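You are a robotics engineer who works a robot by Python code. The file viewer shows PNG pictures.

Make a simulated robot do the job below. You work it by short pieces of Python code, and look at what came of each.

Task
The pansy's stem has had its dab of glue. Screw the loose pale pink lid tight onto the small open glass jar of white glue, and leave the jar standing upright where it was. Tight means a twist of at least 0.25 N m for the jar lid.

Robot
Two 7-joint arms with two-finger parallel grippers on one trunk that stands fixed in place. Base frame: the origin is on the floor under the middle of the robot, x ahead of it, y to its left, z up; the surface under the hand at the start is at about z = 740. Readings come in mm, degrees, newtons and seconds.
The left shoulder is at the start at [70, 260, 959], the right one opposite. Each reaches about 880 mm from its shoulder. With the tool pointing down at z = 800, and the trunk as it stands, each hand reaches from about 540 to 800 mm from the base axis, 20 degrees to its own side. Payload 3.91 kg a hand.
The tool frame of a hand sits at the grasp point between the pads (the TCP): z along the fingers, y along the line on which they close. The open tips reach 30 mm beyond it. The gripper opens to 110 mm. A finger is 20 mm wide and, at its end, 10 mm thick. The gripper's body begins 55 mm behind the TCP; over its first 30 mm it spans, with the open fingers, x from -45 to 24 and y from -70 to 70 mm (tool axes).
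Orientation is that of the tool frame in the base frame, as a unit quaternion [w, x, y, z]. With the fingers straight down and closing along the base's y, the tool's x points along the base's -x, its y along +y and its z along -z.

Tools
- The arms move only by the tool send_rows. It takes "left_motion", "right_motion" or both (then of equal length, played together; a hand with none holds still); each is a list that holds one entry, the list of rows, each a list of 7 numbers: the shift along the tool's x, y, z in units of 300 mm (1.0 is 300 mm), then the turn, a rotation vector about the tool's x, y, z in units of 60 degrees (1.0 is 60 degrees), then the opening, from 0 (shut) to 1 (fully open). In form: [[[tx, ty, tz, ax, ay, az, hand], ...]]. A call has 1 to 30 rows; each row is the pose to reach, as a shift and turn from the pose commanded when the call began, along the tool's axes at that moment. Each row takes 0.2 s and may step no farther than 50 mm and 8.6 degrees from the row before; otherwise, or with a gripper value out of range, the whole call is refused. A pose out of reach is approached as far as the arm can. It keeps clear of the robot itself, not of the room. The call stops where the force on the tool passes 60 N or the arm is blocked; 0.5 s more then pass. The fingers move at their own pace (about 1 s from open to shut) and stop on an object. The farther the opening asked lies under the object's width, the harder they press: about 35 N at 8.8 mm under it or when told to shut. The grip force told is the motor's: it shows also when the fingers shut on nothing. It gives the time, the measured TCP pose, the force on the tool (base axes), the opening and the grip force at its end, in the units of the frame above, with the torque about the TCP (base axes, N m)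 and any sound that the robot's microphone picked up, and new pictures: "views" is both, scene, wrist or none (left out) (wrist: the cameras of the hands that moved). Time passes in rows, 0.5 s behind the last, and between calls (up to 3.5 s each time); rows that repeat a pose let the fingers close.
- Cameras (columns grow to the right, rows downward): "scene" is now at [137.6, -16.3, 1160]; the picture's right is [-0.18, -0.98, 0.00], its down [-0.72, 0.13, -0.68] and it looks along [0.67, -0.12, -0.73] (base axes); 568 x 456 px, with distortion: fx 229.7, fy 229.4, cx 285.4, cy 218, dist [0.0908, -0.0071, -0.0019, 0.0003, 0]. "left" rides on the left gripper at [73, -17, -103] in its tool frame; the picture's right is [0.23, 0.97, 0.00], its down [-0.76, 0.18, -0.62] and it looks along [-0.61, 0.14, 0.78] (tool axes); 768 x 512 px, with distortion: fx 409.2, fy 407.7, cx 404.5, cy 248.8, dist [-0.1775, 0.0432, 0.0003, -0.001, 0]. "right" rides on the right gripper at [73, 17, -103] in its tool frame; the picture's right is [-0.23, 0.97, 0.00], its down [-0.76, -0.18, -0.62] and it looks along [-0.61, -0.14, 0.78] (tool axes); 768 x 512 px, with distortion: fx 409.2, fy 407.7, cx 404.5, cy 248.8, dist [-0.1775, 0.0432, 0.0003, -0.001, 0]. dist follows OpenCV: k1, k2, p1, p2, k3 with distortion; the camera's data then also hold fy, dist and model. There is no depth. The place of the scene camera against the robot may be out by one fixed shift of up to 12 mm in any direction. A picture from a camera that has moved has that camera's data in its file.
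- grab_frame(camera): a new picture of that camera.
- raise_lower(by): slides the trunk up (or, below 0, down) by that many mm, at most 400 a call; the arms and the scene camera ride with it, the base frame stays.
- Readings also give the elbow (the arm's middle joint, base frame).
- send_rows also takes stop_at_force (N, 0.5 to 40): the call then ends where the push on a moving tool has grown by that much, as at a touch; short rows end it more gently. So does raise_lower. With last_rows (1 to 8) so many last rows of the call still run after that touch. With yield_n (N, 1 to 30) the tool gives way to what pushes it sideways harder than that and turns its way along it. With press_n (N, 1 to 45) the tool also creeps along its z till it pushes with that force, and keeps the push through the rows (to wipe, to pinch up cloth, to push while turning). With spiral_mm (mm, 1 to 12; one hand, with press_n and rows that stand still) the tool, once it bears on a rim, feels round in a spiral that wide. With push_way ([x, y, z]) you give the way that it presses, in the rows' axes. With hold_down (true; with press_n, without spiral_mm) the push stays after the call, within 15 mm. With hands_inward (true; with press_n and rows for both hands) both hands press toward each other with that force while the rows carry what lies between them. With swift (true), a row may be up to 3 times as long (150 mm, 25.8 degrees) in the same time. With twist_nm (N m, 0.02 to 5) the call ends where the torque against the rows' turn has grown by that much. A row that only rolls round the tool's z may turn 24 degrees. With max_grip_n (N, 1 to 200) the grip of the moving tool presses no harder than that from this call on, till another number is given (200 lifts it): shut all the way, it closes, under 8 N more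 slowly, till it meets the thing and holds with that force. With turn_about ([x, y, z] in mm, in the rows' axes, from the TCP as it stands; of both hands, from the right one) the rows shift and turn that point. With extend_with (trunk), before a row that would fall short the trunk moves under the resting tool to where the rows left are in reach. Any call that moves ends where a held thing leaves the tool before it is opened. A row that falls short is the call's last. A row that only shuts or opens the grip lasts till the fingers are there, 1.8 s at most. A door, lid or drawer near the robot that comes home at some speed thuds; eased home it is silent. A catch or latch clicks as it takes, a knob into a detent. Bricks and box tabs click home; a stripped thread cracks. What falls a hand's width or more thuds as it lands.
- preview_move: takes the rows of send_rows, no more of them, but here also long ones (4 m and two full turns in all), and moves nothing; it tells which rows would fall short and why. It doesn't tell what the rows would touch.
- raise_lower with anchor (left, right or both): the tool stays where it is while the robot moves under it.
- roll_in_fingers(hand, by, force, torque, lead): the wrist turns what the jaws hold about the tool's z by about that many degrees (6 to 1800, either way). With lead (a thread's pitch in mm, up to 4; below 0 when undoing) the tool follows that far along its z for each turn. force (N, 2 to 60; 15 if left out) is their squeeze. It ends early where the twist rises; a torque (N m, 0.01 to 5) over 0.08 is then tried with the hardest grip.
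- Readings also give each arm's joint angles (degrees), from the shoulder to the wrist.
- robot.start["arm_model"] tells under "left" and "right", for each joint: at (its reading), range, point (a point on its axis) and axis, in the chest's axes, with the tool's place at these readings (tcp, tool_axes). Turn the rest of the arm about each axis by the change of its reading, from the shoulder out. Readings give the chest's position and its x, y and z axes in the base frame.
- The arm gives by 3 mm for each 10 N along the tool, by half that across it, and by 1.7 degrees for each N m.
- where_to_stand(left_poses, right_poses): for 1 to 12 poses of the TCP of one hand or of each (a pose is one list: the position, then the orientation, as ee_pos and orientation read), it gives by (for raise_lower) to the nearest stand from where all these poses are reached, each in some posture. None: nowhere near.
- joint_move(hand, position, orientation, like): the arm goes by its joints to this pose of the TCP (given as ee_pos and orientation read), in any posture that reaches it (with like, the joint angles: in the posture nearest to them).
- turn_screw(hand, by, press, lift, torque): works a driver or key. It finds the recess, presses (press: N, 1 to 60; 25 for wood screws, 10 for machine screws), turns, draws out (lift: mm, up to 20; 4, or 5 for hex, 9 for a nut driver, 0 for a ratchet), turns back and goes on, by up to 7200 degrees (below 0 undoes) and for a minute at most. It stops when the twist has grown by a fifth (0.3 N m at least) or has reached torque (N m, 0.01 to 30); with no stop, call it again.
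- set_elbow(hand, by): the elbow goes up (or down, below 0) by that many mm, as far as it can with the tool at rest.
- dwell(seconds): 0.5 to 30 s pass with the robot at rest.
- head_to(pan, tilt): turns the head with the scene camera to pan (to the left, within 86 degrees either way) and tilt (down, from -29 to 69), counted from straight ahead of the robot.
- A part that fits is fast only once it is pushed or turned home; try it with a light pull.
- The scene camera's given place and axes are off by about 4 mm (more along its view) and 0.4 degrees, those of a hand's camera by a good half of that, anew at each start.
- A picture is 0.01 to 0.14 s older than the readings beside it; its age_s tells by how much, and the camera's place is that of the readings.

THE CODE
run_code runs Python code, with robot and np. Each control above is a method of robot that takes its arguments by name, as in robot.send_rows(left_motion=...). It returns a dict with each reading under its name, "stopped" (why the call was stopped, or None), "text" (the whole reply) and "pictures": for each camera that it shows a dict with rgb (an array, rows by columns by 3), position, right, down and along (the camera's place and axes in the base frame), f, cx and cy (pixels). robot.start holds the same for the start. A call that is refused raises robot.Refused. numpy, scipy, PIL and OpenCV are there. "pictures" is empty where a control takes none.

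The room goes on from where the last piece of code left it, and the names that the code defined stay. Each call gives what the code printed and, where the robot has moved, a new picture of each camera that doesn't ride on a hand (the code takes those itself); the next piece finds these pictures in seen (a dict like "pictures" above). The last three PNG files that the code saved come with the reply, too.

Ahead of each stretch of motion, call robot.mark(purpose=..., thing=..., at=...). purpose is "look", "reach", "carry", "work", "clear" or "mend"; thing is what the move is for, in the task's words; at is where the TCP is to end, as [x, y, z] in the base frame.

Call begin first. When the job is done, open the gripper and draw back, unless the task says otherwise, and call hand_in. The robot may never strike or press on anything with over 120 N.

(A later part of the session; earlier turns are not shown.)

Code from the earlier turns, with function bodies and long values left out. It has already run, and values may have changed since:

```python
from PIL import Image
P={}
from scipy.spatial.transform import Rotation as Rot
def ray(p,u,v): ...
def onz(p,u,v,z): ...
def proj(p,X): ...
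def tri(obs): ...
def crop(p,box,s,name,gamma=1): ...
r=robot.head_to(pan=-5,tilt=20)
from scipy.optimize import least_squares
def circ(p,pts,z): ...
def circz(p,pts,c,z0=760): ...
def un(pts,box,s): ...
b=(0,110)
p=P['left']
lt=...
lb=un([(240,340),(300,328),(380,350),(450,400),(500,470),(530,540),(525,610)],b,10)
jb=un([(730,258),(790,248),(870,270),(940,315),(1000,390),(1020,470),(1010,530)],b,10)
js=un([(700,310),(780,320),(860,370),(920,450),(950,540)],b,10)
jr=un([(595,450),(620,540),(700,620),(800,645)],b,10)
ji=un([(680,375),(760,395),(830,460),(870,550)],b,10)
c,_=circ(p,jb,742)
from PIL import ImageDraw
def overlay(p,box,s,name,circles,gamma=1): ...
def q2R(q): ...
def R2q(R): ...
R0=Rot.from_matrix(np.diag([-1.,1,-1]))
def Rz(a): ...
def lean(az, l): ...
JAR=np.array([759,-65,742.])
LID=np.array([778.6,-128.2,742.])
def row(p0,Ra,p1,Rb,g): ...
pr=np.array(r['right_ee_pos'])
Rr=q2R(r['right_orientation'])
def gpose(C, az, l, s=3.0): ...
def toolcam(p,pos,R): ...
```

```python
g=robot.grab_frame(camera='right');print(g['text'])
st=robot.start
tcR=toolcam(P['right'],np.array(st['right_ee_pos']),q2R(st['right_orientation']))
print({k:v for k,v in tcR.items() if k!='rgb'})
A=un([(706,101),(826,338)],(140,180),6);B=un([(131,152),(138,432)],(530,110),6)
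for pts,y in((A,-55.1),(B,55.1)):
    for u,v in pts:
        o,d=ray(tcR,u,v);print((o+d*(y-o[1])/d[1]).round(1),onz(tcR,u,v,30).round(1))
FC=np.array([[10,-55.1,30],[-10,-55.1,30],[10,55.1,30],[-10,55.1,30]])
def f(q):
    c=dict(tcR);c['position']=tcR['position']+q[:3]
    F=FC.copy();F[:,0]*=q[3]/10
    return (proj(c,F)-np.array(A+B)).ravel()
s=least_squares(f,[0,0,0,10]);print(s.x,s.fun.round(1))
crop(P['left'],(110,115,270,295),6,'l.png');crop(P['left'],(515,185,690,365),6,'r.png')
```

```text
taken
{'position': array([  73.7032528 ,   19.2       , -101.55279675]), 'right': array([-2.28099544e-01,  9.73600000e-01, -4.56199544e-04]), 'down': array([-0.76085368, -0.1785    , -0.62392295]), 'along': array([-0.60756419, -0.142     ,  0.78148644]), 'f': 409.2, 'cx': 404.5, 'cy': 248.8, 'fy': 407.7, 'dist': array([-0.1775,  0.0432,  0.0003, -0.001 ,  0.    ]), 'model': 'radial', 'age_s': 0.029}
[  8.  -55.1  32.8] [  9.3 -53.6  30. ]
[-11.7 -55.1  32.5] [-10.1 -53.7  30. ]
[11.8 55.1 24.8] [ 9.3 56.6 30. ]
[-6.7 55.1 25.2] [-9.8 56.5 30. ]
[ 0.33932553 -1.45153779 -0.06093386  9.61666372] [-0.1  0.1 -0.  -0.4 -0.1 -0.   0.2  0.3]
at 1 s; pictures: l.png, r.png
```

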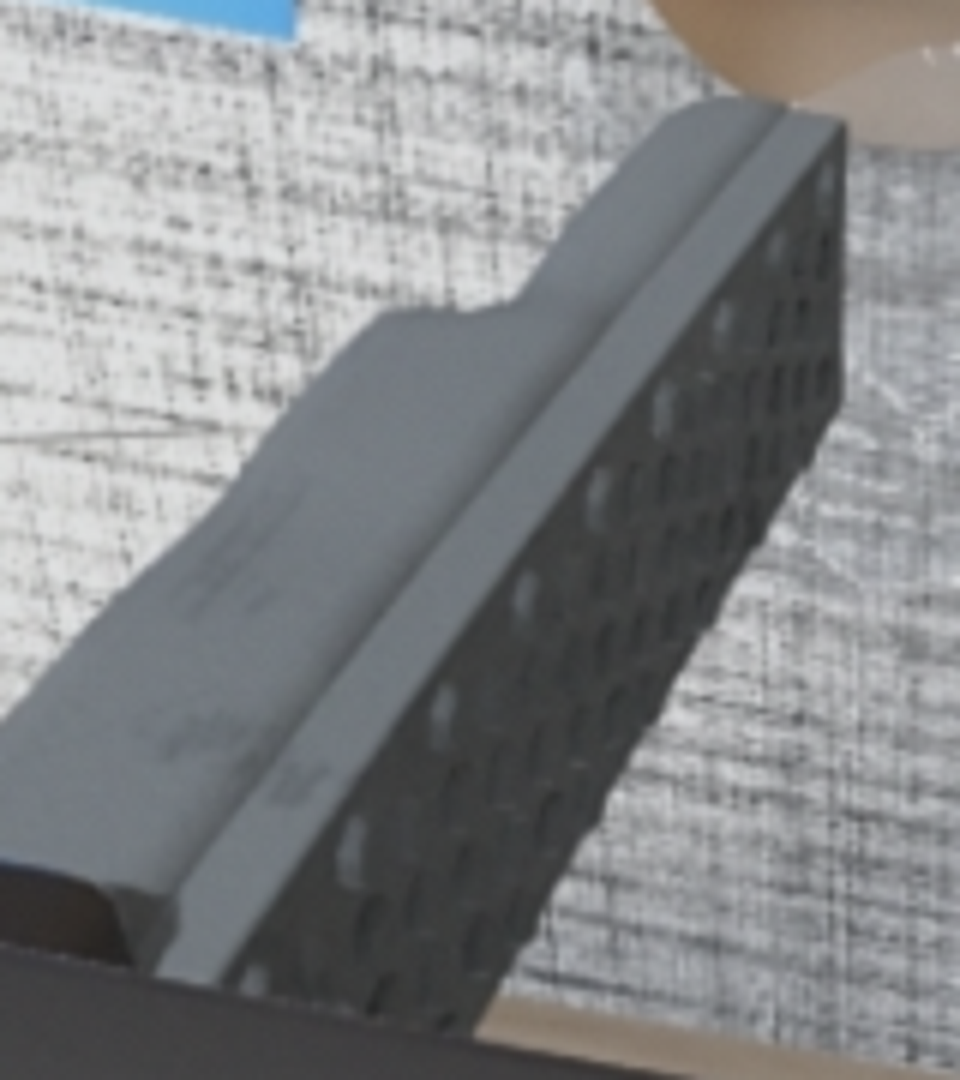

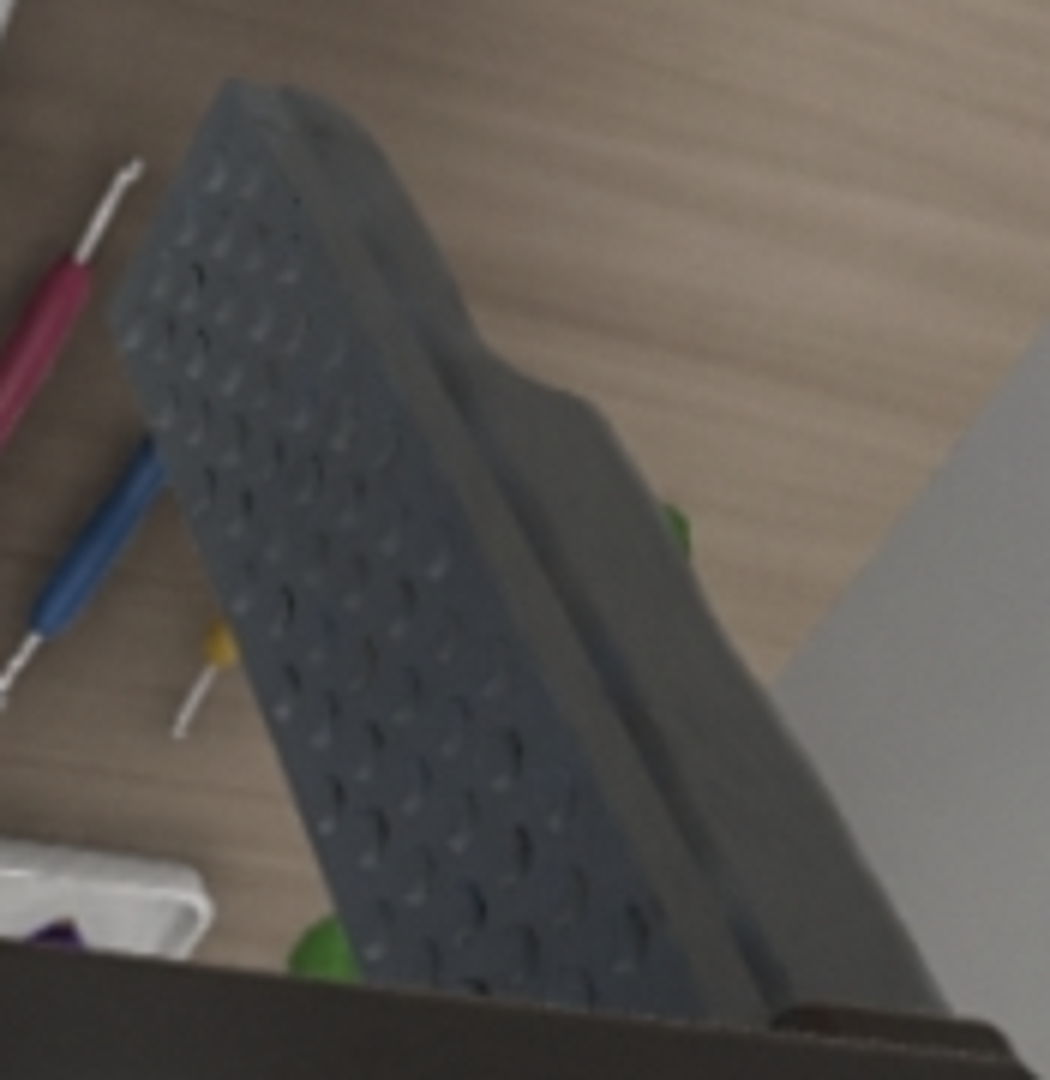

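```python
CORR={'right':s.x[:3].copy()}
tcL=toolcam(P['left'],np.array(st['left_ee_pos']),q2R(st['left_orientation']))
A=un([(848,118),(841,408)],(110,115),6);B=un([(228,79),(107,316)],(515,185),6)
def f(q):
    c=dict(tcL);c['position']=tcL['position']+q[:3]
    F=FC.copy();F[:,0]*=q[3]/10;F[:,1]*=55/55.1
    return (proj(c,F)-np.array(A+B)).ravel()
s2=least_squares(f,[0,0,0,10]);print(s2.x,s2.fun.round(1));CORR['left']=s2.x[:3].copy()
S={'r':r}
def pose(h): return np.array(S['r'][h+'_ee_pos'],float),q2R(S['r'][h+'_orientation'])
def send(h,rows,**k):
    S['r']=robot.send_rows(**{h+'_motion':[rows]},**k);return S['r']
def show(h='right'):
    r=S['r'];print('\n'.join(l for l in r['text'].split('\n') if not l.startswith(('left_' if h=='right' else 'right_' if h=='left' else '#','chest axes','head pan','trunk'))))
def snap(h):
    p=dict(robot.grab_frame(camera=h)['pictures'][h]);pos,R=pose(h)
    p['position']=p['position']+R.apply(CORR[h]);p['tcp']=pos;p['R']=R;return p
def line(h,p1,R1,g0,g1,vmax=35,wmax=7.5,nmin=3):
    p0,Ra=pose(h);rv=(Ra.inv()*R1).as_rotvec()
    n=int(max(nmin,np.ceil(1.5*np.linalg.norm(p1-p0)/vmax),np.ceil(1.5*np.degrees(np.linalg.norm(rv))/wmax)))
    out=[]
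    for i in range(1,n+1):
        t=i/n;e=t*t*(3-2*t)
        out.append(row(p0,Ra,p0+e*(p1-p0),Ra*Rot.from_rotvec(e*rv),g0+(g1-g0)*e))
    return out
L=25
p0,Ra=pose('right')
seq=[gpose(LID+[0,0,70],55,L),gpose(LID+[0,0,2],55,L),gpose(LID+[0,0,40],55,L),gpose(JAR+[0,0,40],75,L),gpose(JAR+[0,0,15],75,L)]+[gpose(JAR+[0,0,15],a,L) for a in range(70,-41,-5)]
print(robot.preview_move(right_motion=[[row(p0,Ra,*q,.5) for q in seq]])['text'][:300])
```

```text
[-1.66912211  0.2363727   3.70453551  9.56974378] [-0.1  0.1  0.1 -0.1  0.1 -0.1 -0.1  0.1]
right hand would fall short: row 26, 27, 28 (row 26: joint 3, 7 at its end (1 is at the shoulder); short by 3.0 mm and 5.0 degrees; another posture of the arm reaches the last pose; with extend_with the robot looks for a place from which the rows are in reach)
at 1 s; pictures: scene
```

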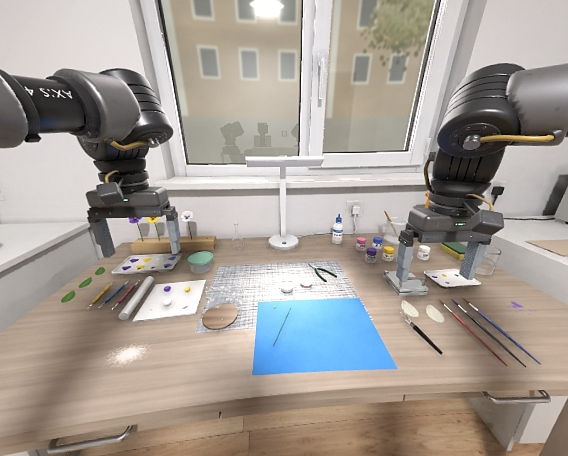

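```python
p1,R1=gpose(LID+[0,0,55],55,L)
robot.mark(purpose="reach",thing="pale pink lid",at=[*map(float,p1)])
send('right',line('right',p1,R1,1,60/110));show();print(p1,R2q(R1))
P['r1']=snap('right');crop(P['r1'],(0,0,768,512),2,'r.png')
```

```text
t: 5.1
right_ee_pos: [774.3, -132.1, 828.5]
right_orientation: [0.193, -0.452, 0.865, 0.102]
right_wrist_force: [-0.4, 0.0, 0.5]
right_moment: [0.0, 0.0, -0.01]
right_grip_width: 58.9
right_grip_force: 0.1
right_joint angles: [106.7, 1.0, -136.3, 31.9, -41.0, 52.8, 93.4]
right_elbow: [439.1, -245.0, 1047.7]
right joints allow a turn about the tool's z of: [90.0, -280.0]
chest position: [1.9, 0.4, 958.8]
[ 774.8055223  -133.61907576  828.41541623] [0.1919842822920093, -0.45080332739453005, 0.8659851347040232, 0.09994069158504512]
at 5 s; pictures: scene, r.png
```

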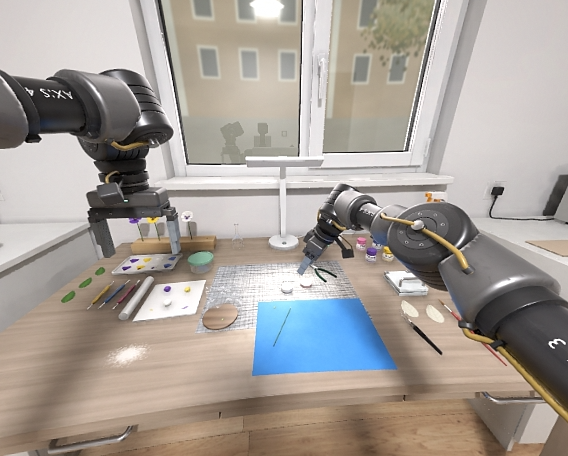

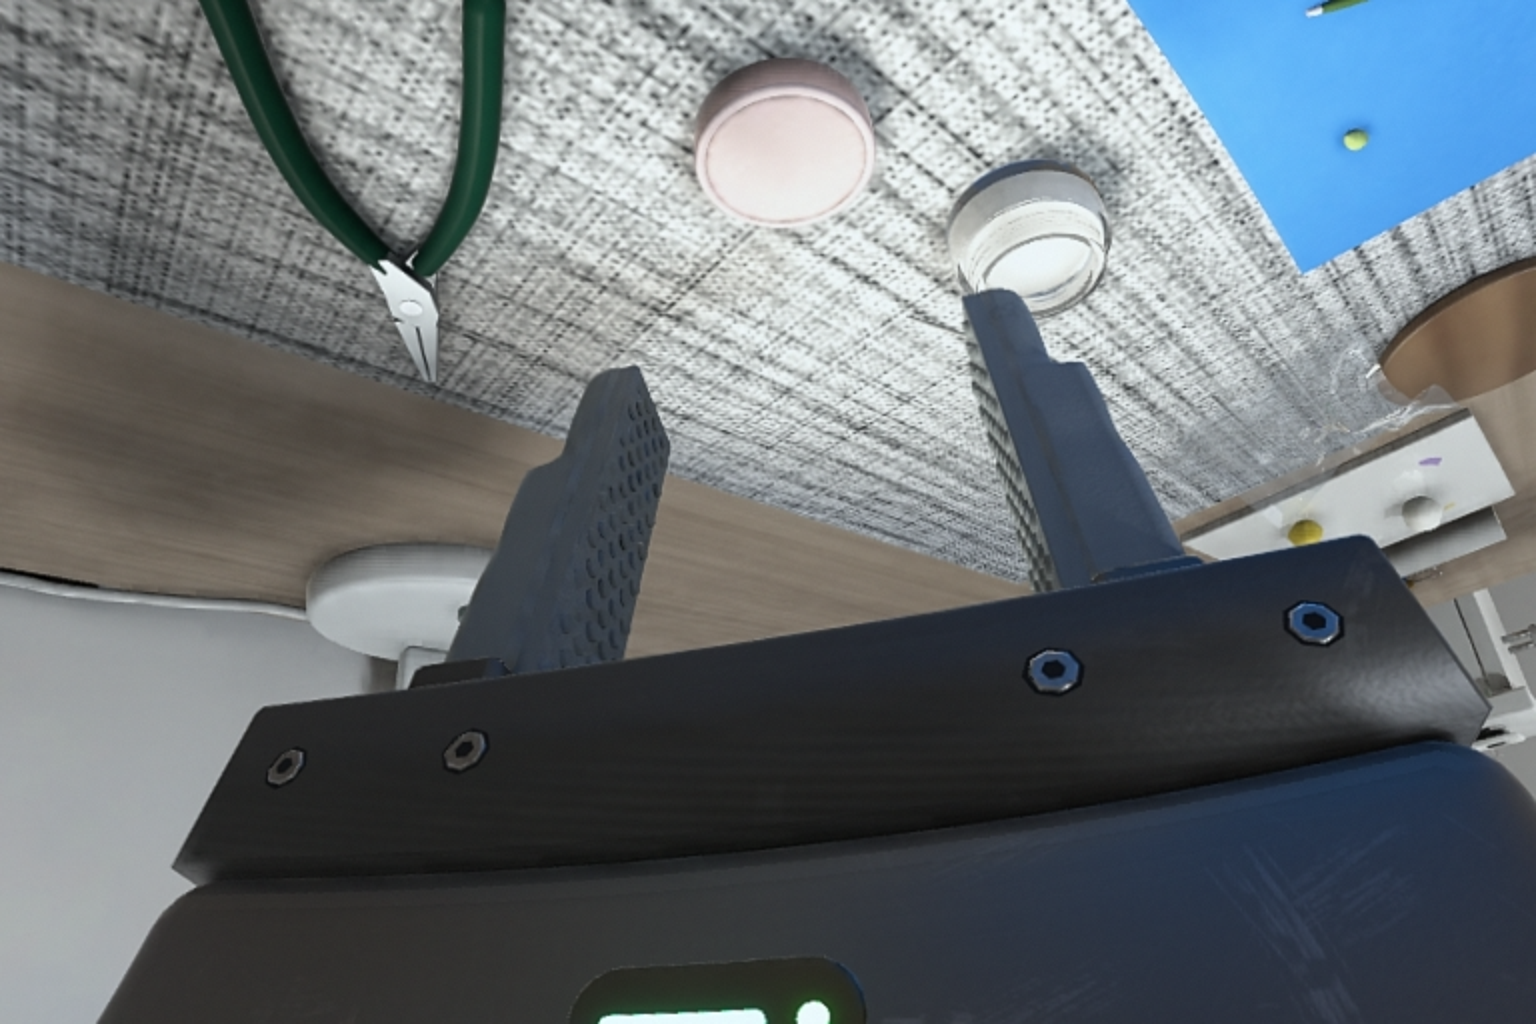

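```python
crop(P['r1'],(335,15,450,125),9,'a.png',1.5);crop(P['r1'],(460,65,570,170),9,'b.png',1.8)
PL=dict(P['left']);PL['position']=PL['position']+q2R(st['left_orientation']).apply(CORR['left'])
PR0=dict(P['right']);PR0['position']=PR0['position']+q2R(st['right_orientation']).apply(CORR['right'])
ims=[crop(PL,(99,77,119,97),15,'c.png'),crop(PR0,(714,170,734,190),15,'c.png'),crop(P['r1'],(667,60,687,80),15,'c.png'),crop(PL,(149,111,169,131),15,'c.png'),crop(PR0,(747,185,767,205),15,'c.png'),crop(P['r1'],(641,126,661,146),15,'c.png')]
Image.fromarray(np.vstack([np.hstack([np.array(i) for i in ims[:3]]),np.hstack([np.array(i) for i in ims[3:]])])).save('c.png')
```

```text
at 5 s; pictures: a.png, b.png, c.png
```

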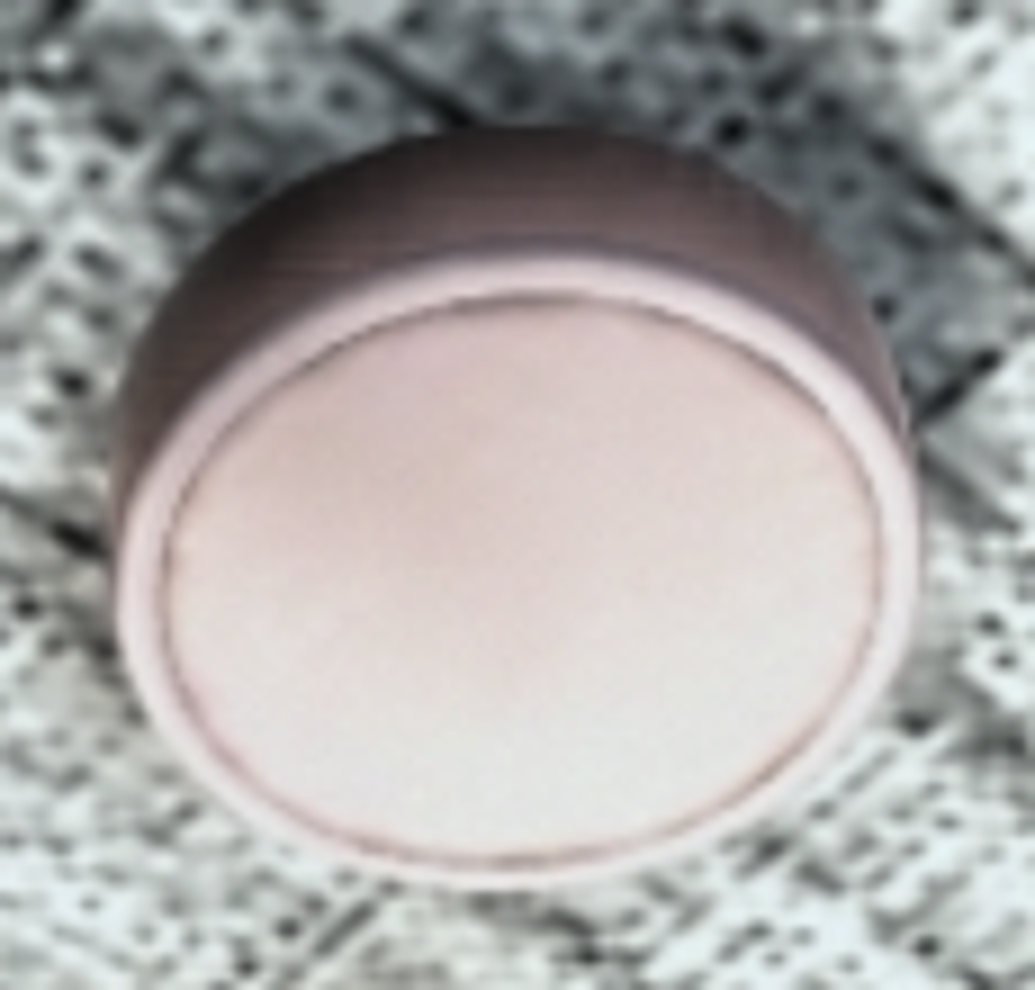

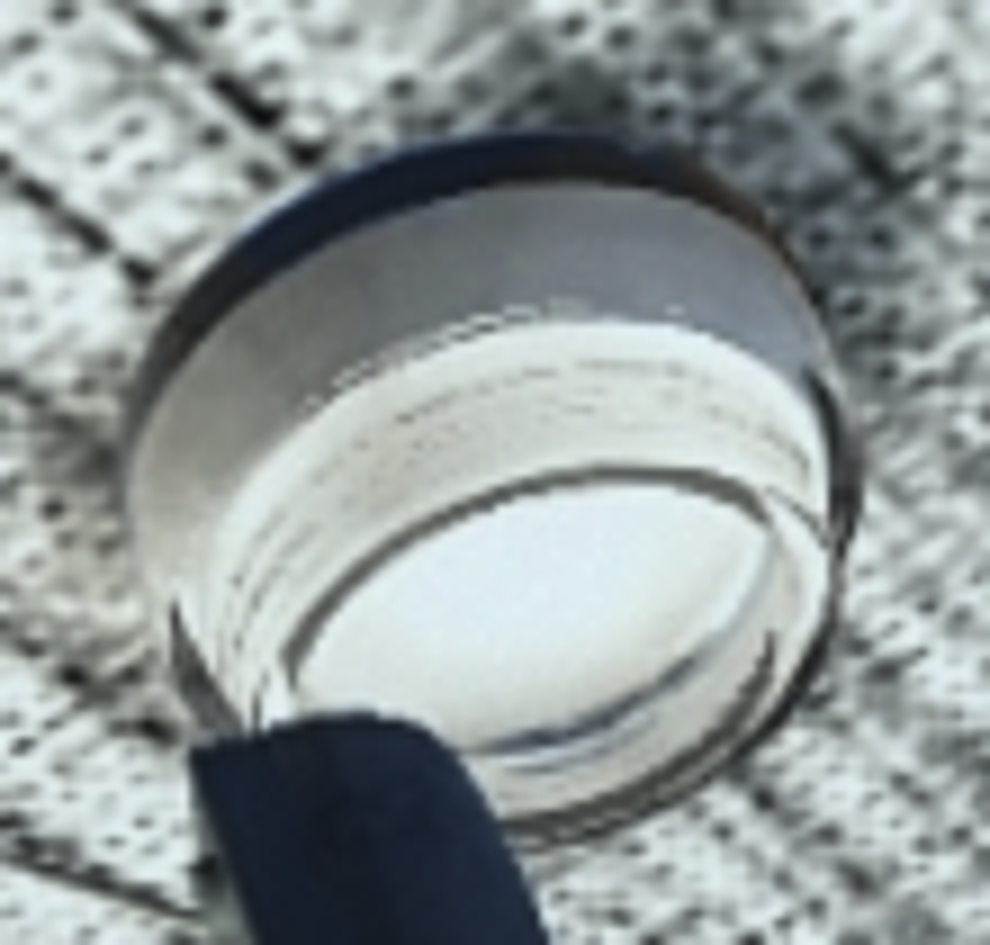

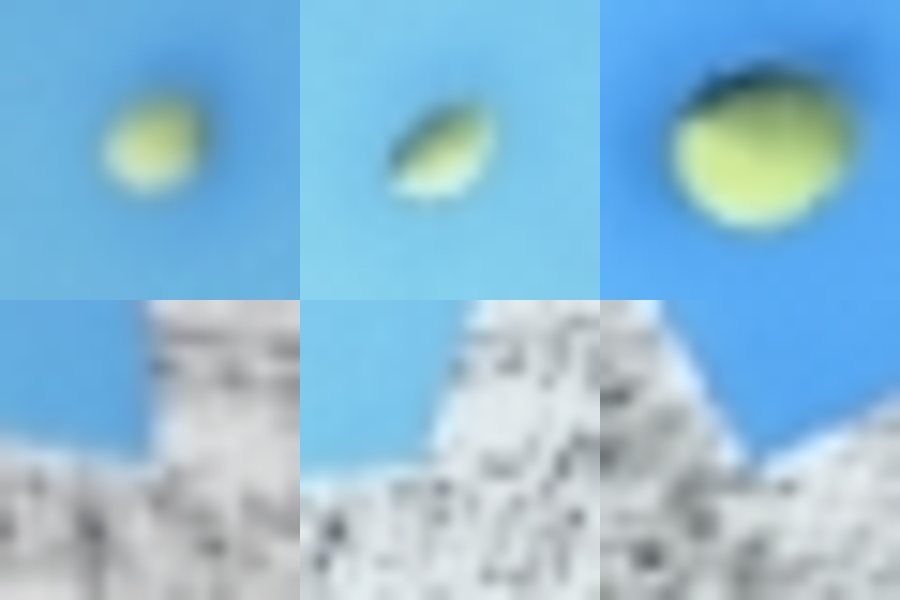

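```python
p=P['r1']
o1=[(PL,*un([(156,143)],(99,77),15)[0]),(PR0,*un([(143,150)],(714,170),15)[0]),(p,*un([(162,148)],(667,60),15)[0])]
o2=[(PL,*un([(153,166)],(149,111),15)[0]),(PR0,*un([(128,166)],(747,185),15)[0]),(p,*un([(155,170)],(641,126),15)[0])]
for o in(o1,o2): print(tri(o),'\n  ',tri(o[1:]),'\n  ',tri(o[::2]))
b=(335,15)
lb1=un([(130,385),(175,300),(240,225),(330,165),(430,132),(530,123),(640,137),(740,178),(820,250),(875,335)],b,9)
lt1=un([(116,600),(140,700),(220,800),(350,870),(500,893),(650,872),(790,790),(880,680),(920,540)],b,9)
lg1=un([(166,590),(200,470),(300,365),(430,310),(560,296),(690,322),(810,395),(875,510),(860,650),(770,770),(640,843),(500,863),(350,842),(230,760)],b,9)
b=(460,65)
jb1=un([(132,420),(170,320),(240,240),(330,180),(430,142),(540,127),(650,142),(740,185),(800,255)],b,9)
js1=un([(230,490),(300,415),(400,355),(500,325),(600,315),(700,328),(780,370)],b,9)
jr1=un([(540,848),(620,830),(700,790),(780,730),(830,640)],b,9)
ji1=un([(293,665),(340,600),(420,535),(520,490),(620,473),(720,486),(760,510),(768,650),(740,715),(660,785),(580,815),(520,826)],b,9)
for z in (739,741,743):
    c,e=circ(p,lb1,z);print(z,'lid',c,e,'top',circz(p,lt1,c),'groove',circz(p,lg1,c),'| left',circ(PL,lb,z))
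    c,e=circ(p,jb1,z);print(z,'jar',c,e,'sh',circz(p,js1,c),'rim',circz(p,jr1,c),'in',circz(p,ji1,c),'| left',circ(PL,jb,z))
for z in (749,751,753):print(z,circ(p,lg1,z),circ(p,lt1,z),circ(PL,lt,z))
for z in (760,762,764):print(z,circ(p,ji1,z))
```

```text
(array([681.64858019, -20.85471512, 741.16198856]), [np.float64(1.371575068759311), np.float64(1.1976584914495019), np.float64(0.5627150260543967)]) 
   (array([680.99756703, -20.73499901, 740.80210488]), [np.float64(0.6096578797786406), np.float64(0.6096578797783495)]) 
   (array([682.00290221, -20.75287195, 741.87717527]), [np.float64(0.8035452192019665), np.float64(0.8035452192015801)])
(array([710.85705522,  26.08485811, 739.77725966]), [np.float64(1.0425140963063784), np.float64(0.74149407780207), np.float64(0.36005829744465634)]) 
   (array([710.41596   ,  26.22930252, 739.44657169]), [np.float64(0.23615446102521695), np.float64(0.23615446102559987)]) 
   (array([711.10289894,  26.0297486 , 740.14314172]), [np.float64(0.6720586424683136), np.float64(0.6720586424682787)])
739 lid [ 777.5 -126.5   18.7] 0.1 top (array([749.9,  19. ]), np.float64(0.35)) groove (array([749.9,  17.1]), np.float64(0.19)) | left (array([ 779.8, -127.3,   19.4]), np.float64(0.32))
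739 jar [757.9 -60.8  19.8] 0.14 sh (array([750.8,  17.5]), np.float64(0.38)) rim (array([760.6,  15.1]), np.float64(0.1)) in (array([759.2,  14.1]), np.float64(0.61)) | left (array([760.1, -64. ,  19.5]), np.float64(0.2))
741 lid [ 776.5 -127.7   18.5] 0.1 top (array([751.8,  18.7]), np.float64(0.3)) groove (array([751.7,  16.8]), np.float64(0.15)) | left (array([ 778.4, -125.3,   19.3]), np.float64(0.32))
741 jar [757.1 -62.8  19.6] 0.14 sh (array([752.6,  17.3]), np.float64(0.38)) rim (array([762.3,  14.9]), np.float64(0.1)) in (array([760.9,  13.9]), np.float64(0.61)) | left (array([758.8, -62.3,  19.3]), np.float64(0.2))
743 lid [ 775.4 -128.8   18.2] 0.1 top (array([753.6,  18.5]), np.float64(0.33)) groove (array([753.6,  16.6]), np.float64(0.17)) | left (array([ 777. , -123.3,   19.2]), np.float64(0.32))
743 jar [756.3 -64.8  19.3] 0.14 sh (array([754.4,  17.1]), np.float64(0.38)) rim (array([764. ,  14.7]), np.float64(0.1)) in (array([762.6,  13.7]), np.float64(0.6)) | left (array([757.6, -60.7,  19.2]), np.float64(0.2))
749 (array([ 778.1, -126.1,   17.2]), np.float64(0.14)) (array([ 778.4, -126.1,   19. ]), np.float64(0.19)) (array([ 779.3, -126.4,   19.2]), np.float64(0.3))
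751 (array([ 777. , -127.3,   16.9]), np.float64(0.14)) (array([ 777.2, -127.4,   18.8]), np.float64(0.19)) (array([ 777.8, -124.3,   19.1]), np.float64(0.29))
753 (array([ 775.8, -128.6,   16.7]), np.float64(0.13)) (array([ 776.1, -128.6,   18.5]), np.float64(0.18)) (array([ 776.4, -122.3,   19. ]), np.float64(0.29))
760 (array([758.2, -61.9,  14.1]), np.float64(0.46))
762 (array([757.3, -64.3,  13.9]), np.float64(0.46))
764 (array([756.3, -66.6,  13.7]), np.float64(0.45))
at 5 s; pictures: none, as the robot has not moved
```

```python
LID=np.array([777.2,-127.0,740.]);JAR=np.array([757.6,-61.8,740.])
p1,R1=gpose(LID+[0,0,1.8],55,L,3.5)
robot.mark(purpose="reach",thing="pale pink lid",at=[*map(float,p1)])
send('right',line('right',p1,R1,60/110,50/110,vmax=12));show();print(p1,R2q(R1))
P['r2']=snap('right');crop(P['r2'],(0,0,768,512),2,'r.png')
overlay(P['r2'],(300,90,640,300),4,'a.png',[(*LID[:2],740,18.7,'red'),(*LID[:2],750.8,17,'green'),(*JAR[:2],740,19.8,'red'),(*JAR[:2],761.3,15,'green')])
```

```text
t: 7.0
right_ee_pos: [775.7, -134.4, 773.1]
right_orientation: [0.189, -0.452, 0.866, 0.097]
right_wrist_force: [0.0, 1.3, 0.6]
right_moment: [0.02, 0.02, -0.03]
right_grip_width: 48.9
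right_grip_force: 0.1
right_joint angles: [102.0, 2.1, -133.9, 33.2, -40.2, 47.0, 92.0]
right_elbow: [446.1, -248.5, 1016.8]
right joints allow a turn about the tool's z of: [90.0, -280.0]
chest position: [1.8, 0.2, 958.8]
[ 773.11873408 -132.82865178  773.21541623] [0.1919842822920093, -0.45080332739453005, 0.8659851347040232, 0.09994069158504512]
at 7 s; pictures: scene, r.png, a.png
```

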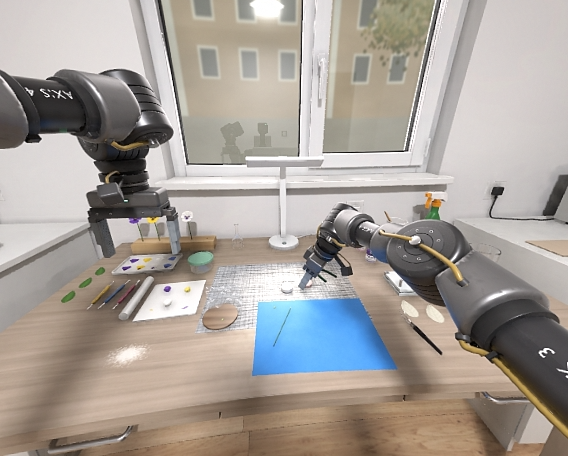

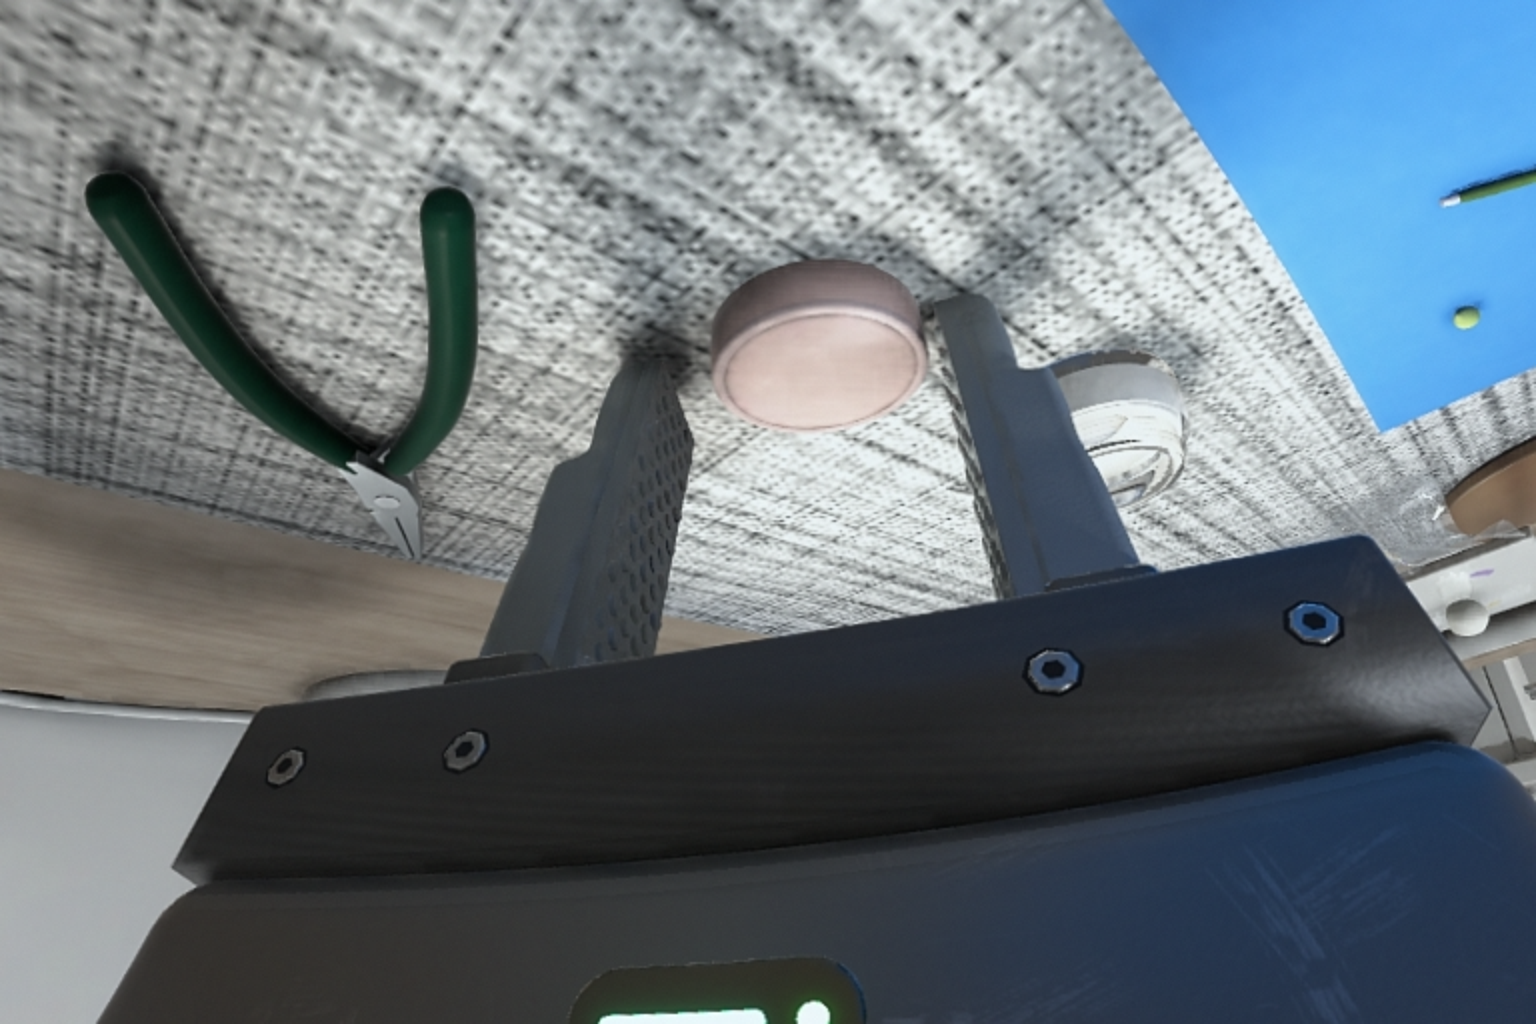

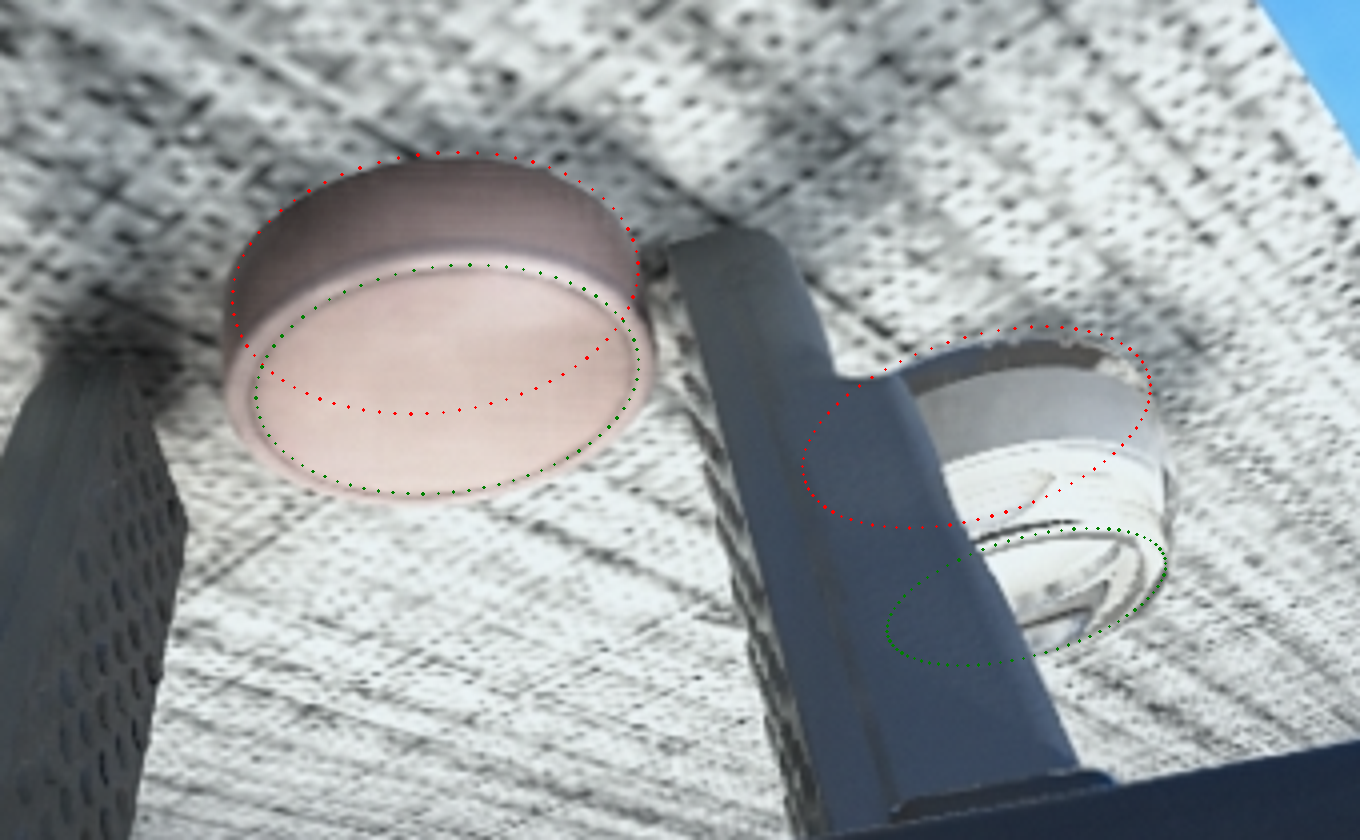

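```python
p0,Ra=pose('right')
rows=[row(p0,Ra,p1,Ra,50/110),row(p0,Ra,p1,Ra,44/110),row(p0,Ra,p1,Ra,38/110),row(p0,Ra,p1,Ra,24/110),row(p0,Ra,p1,Ra,24/110)]
send('right',rows);show();print(p1)
P['r3']=snap('right')
overlay(P['r3'],(320,110,500,240),7,'a.png',[(*LID[:2],740,18.7,'red'),(*LID[:2],750.8,17,'green')])
```

```text
t: 8.5
right_ee_pos: [772.7, -131.8, 773.0]
right_orientation: [0.189, -0.452, 0.866, 0.097]
right_wrist_force: [-0.3, 0.1, 0.6]
right_mean force: [-0.29, 0.11, 0.38]
right_moment: [0.04, 0.02, 0.02]
right_grip_width: 37.9
right_grip_force: 33.7
right_joint angles: [102.3, 2.5, -132.9, 34.7, -40.8, 45.8, 91.9]
right_elbow: [443.6, -254.4, 1020.1]
right joints allow a turn about the tool's z of: [100.0, -280.0]
chest position: [1.7, 0.2, 958.8]
[ 773.11873408 -132.82865178  773.21541623]
at 9 s; pictures: scene, a.png
```

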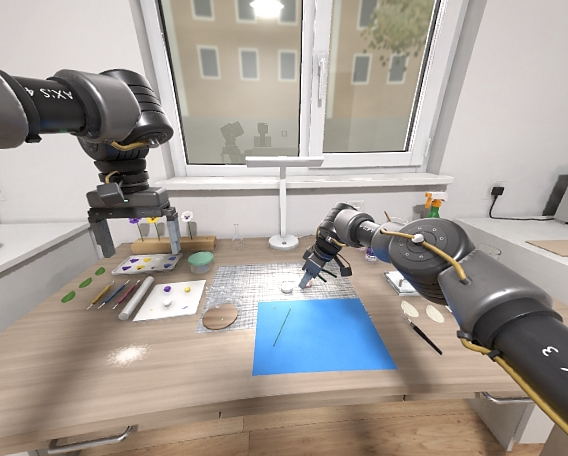

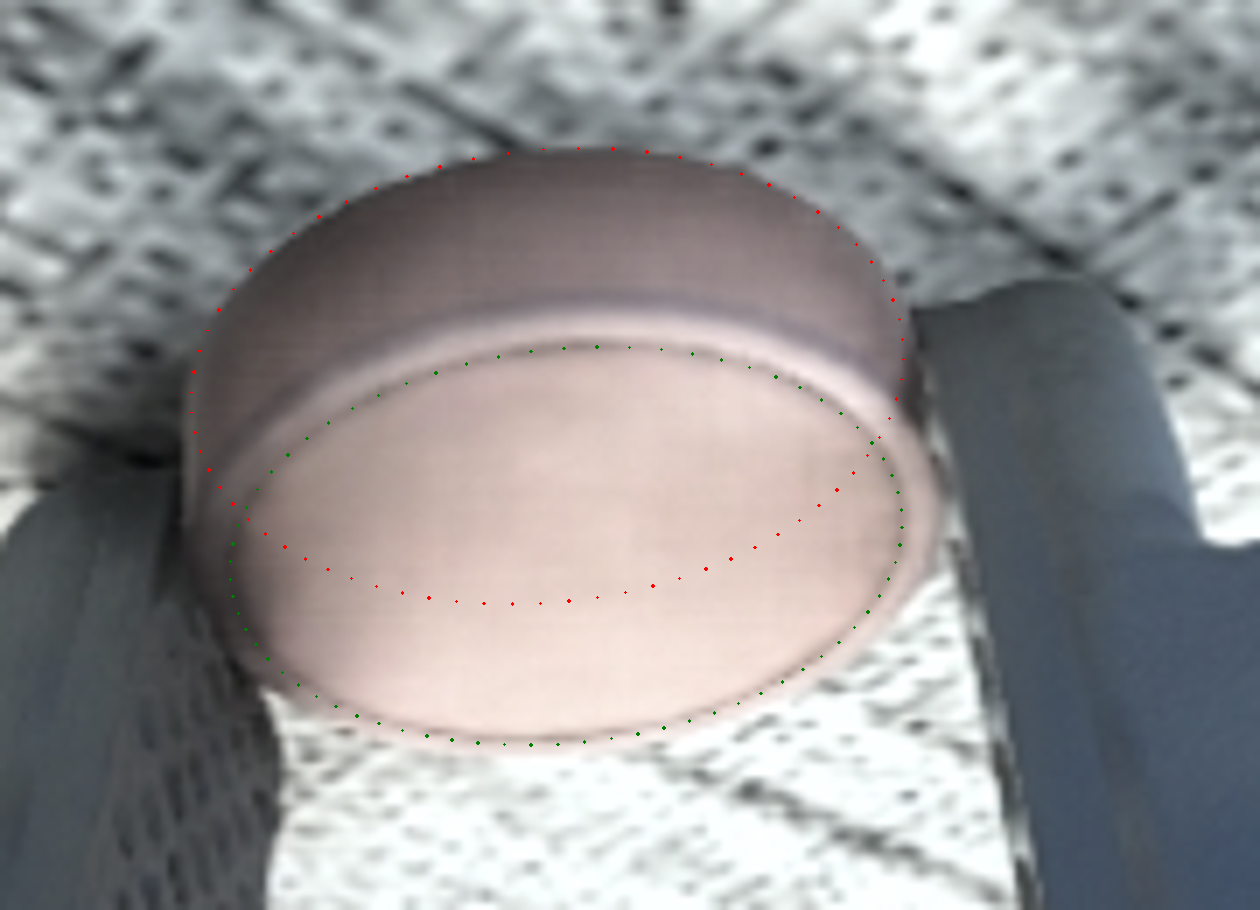

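```python
p0,Ra=pose('right');RG=Ra;AZG=55
LT=Ra.inv().apply(LID-p0);LA=Ra.inv().apply([0,0,1]);print(LT,LA)
def lidpose(C,az):
    R=Rz(az-AZG)*RG;return np.array(C)-R.apply(LT),R
G=24/110
C0=LID.copy();C3=JAR+[0,0,45];C1=C0+[0,0,50];C2=(C0+C3)/2;C2[2]=795
rows=[];n=11
for i in range(1,n+1):
    t=i/n;e=t*t*(3-2*t)
    C=(1-e)**3*C0+3*(1-e)**2*e*C1+3*(1-e)*e*e*C2+e**3*C3
    rows.append(row(p0,Ra,*lidpose(C,55+20*e),G))
p1,R1=lidpose(C3,75)
robot.mark(purpose="carry",thing="pale pink lid",at=[*map(float,lidpose(JAR+[0,0,15],75)[0])])
send('right',rows);show();print(p1,R2q(R1))
def lidnow():
    p,R=pose('right');return p+R.apply(LT),R.apply(LA)
c,a=lidnow();print(c,np.degrees(a[:2]))
P['r4']=snap('right');crop(P['r4'],(320,30,500,240),6,'r.png',1.5)
overlay(P['r4'],(320,30,500,240),6,'a.png',[(*c,18.7,'red'),(*c[:2],c[2]+10.8,17,'green'),(*JAR[:2],740,19.8,'red'),(*JAR[:2],761.3,15,'green')])
```

```text
[ 7.78215471 -0.8488596  32.72625101] [-0.41528933 -0.00285374 -0.90968491]
t: 11.2
right_ee_pos: [754.7, -68.3, 819.0]
right_orientation: [0.174, -0.595, 0.775, 0.127]
right_wrist_force: [0.9, 0.1, 0.5]
right_moment: [-0.01, -0.02, 0.03]
right_grip_width: 37.9
right_grip_force: 33.9
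right_joint angles: [105.2, -4.8, -141.9, 29.0, -31.1, 62.8, 87.2]
right_elbow: [437.1, -208.5, 1029.9]
right joints allow a turn about the tool's z of: [90.0, -270.0]
chest position: [1.8, 0.1, 958.0]
[755.01307989 -67.84961522 818.        ] [0.16933644758079194, -0.5956941406496555, 0.7745908240436015, 0.12838502102597726]
[757.58869577 -62.14252576 786.04501634] [-0.49039879 -0.20195402]
at 11 s; pictures: scene, r.png, a.png
```

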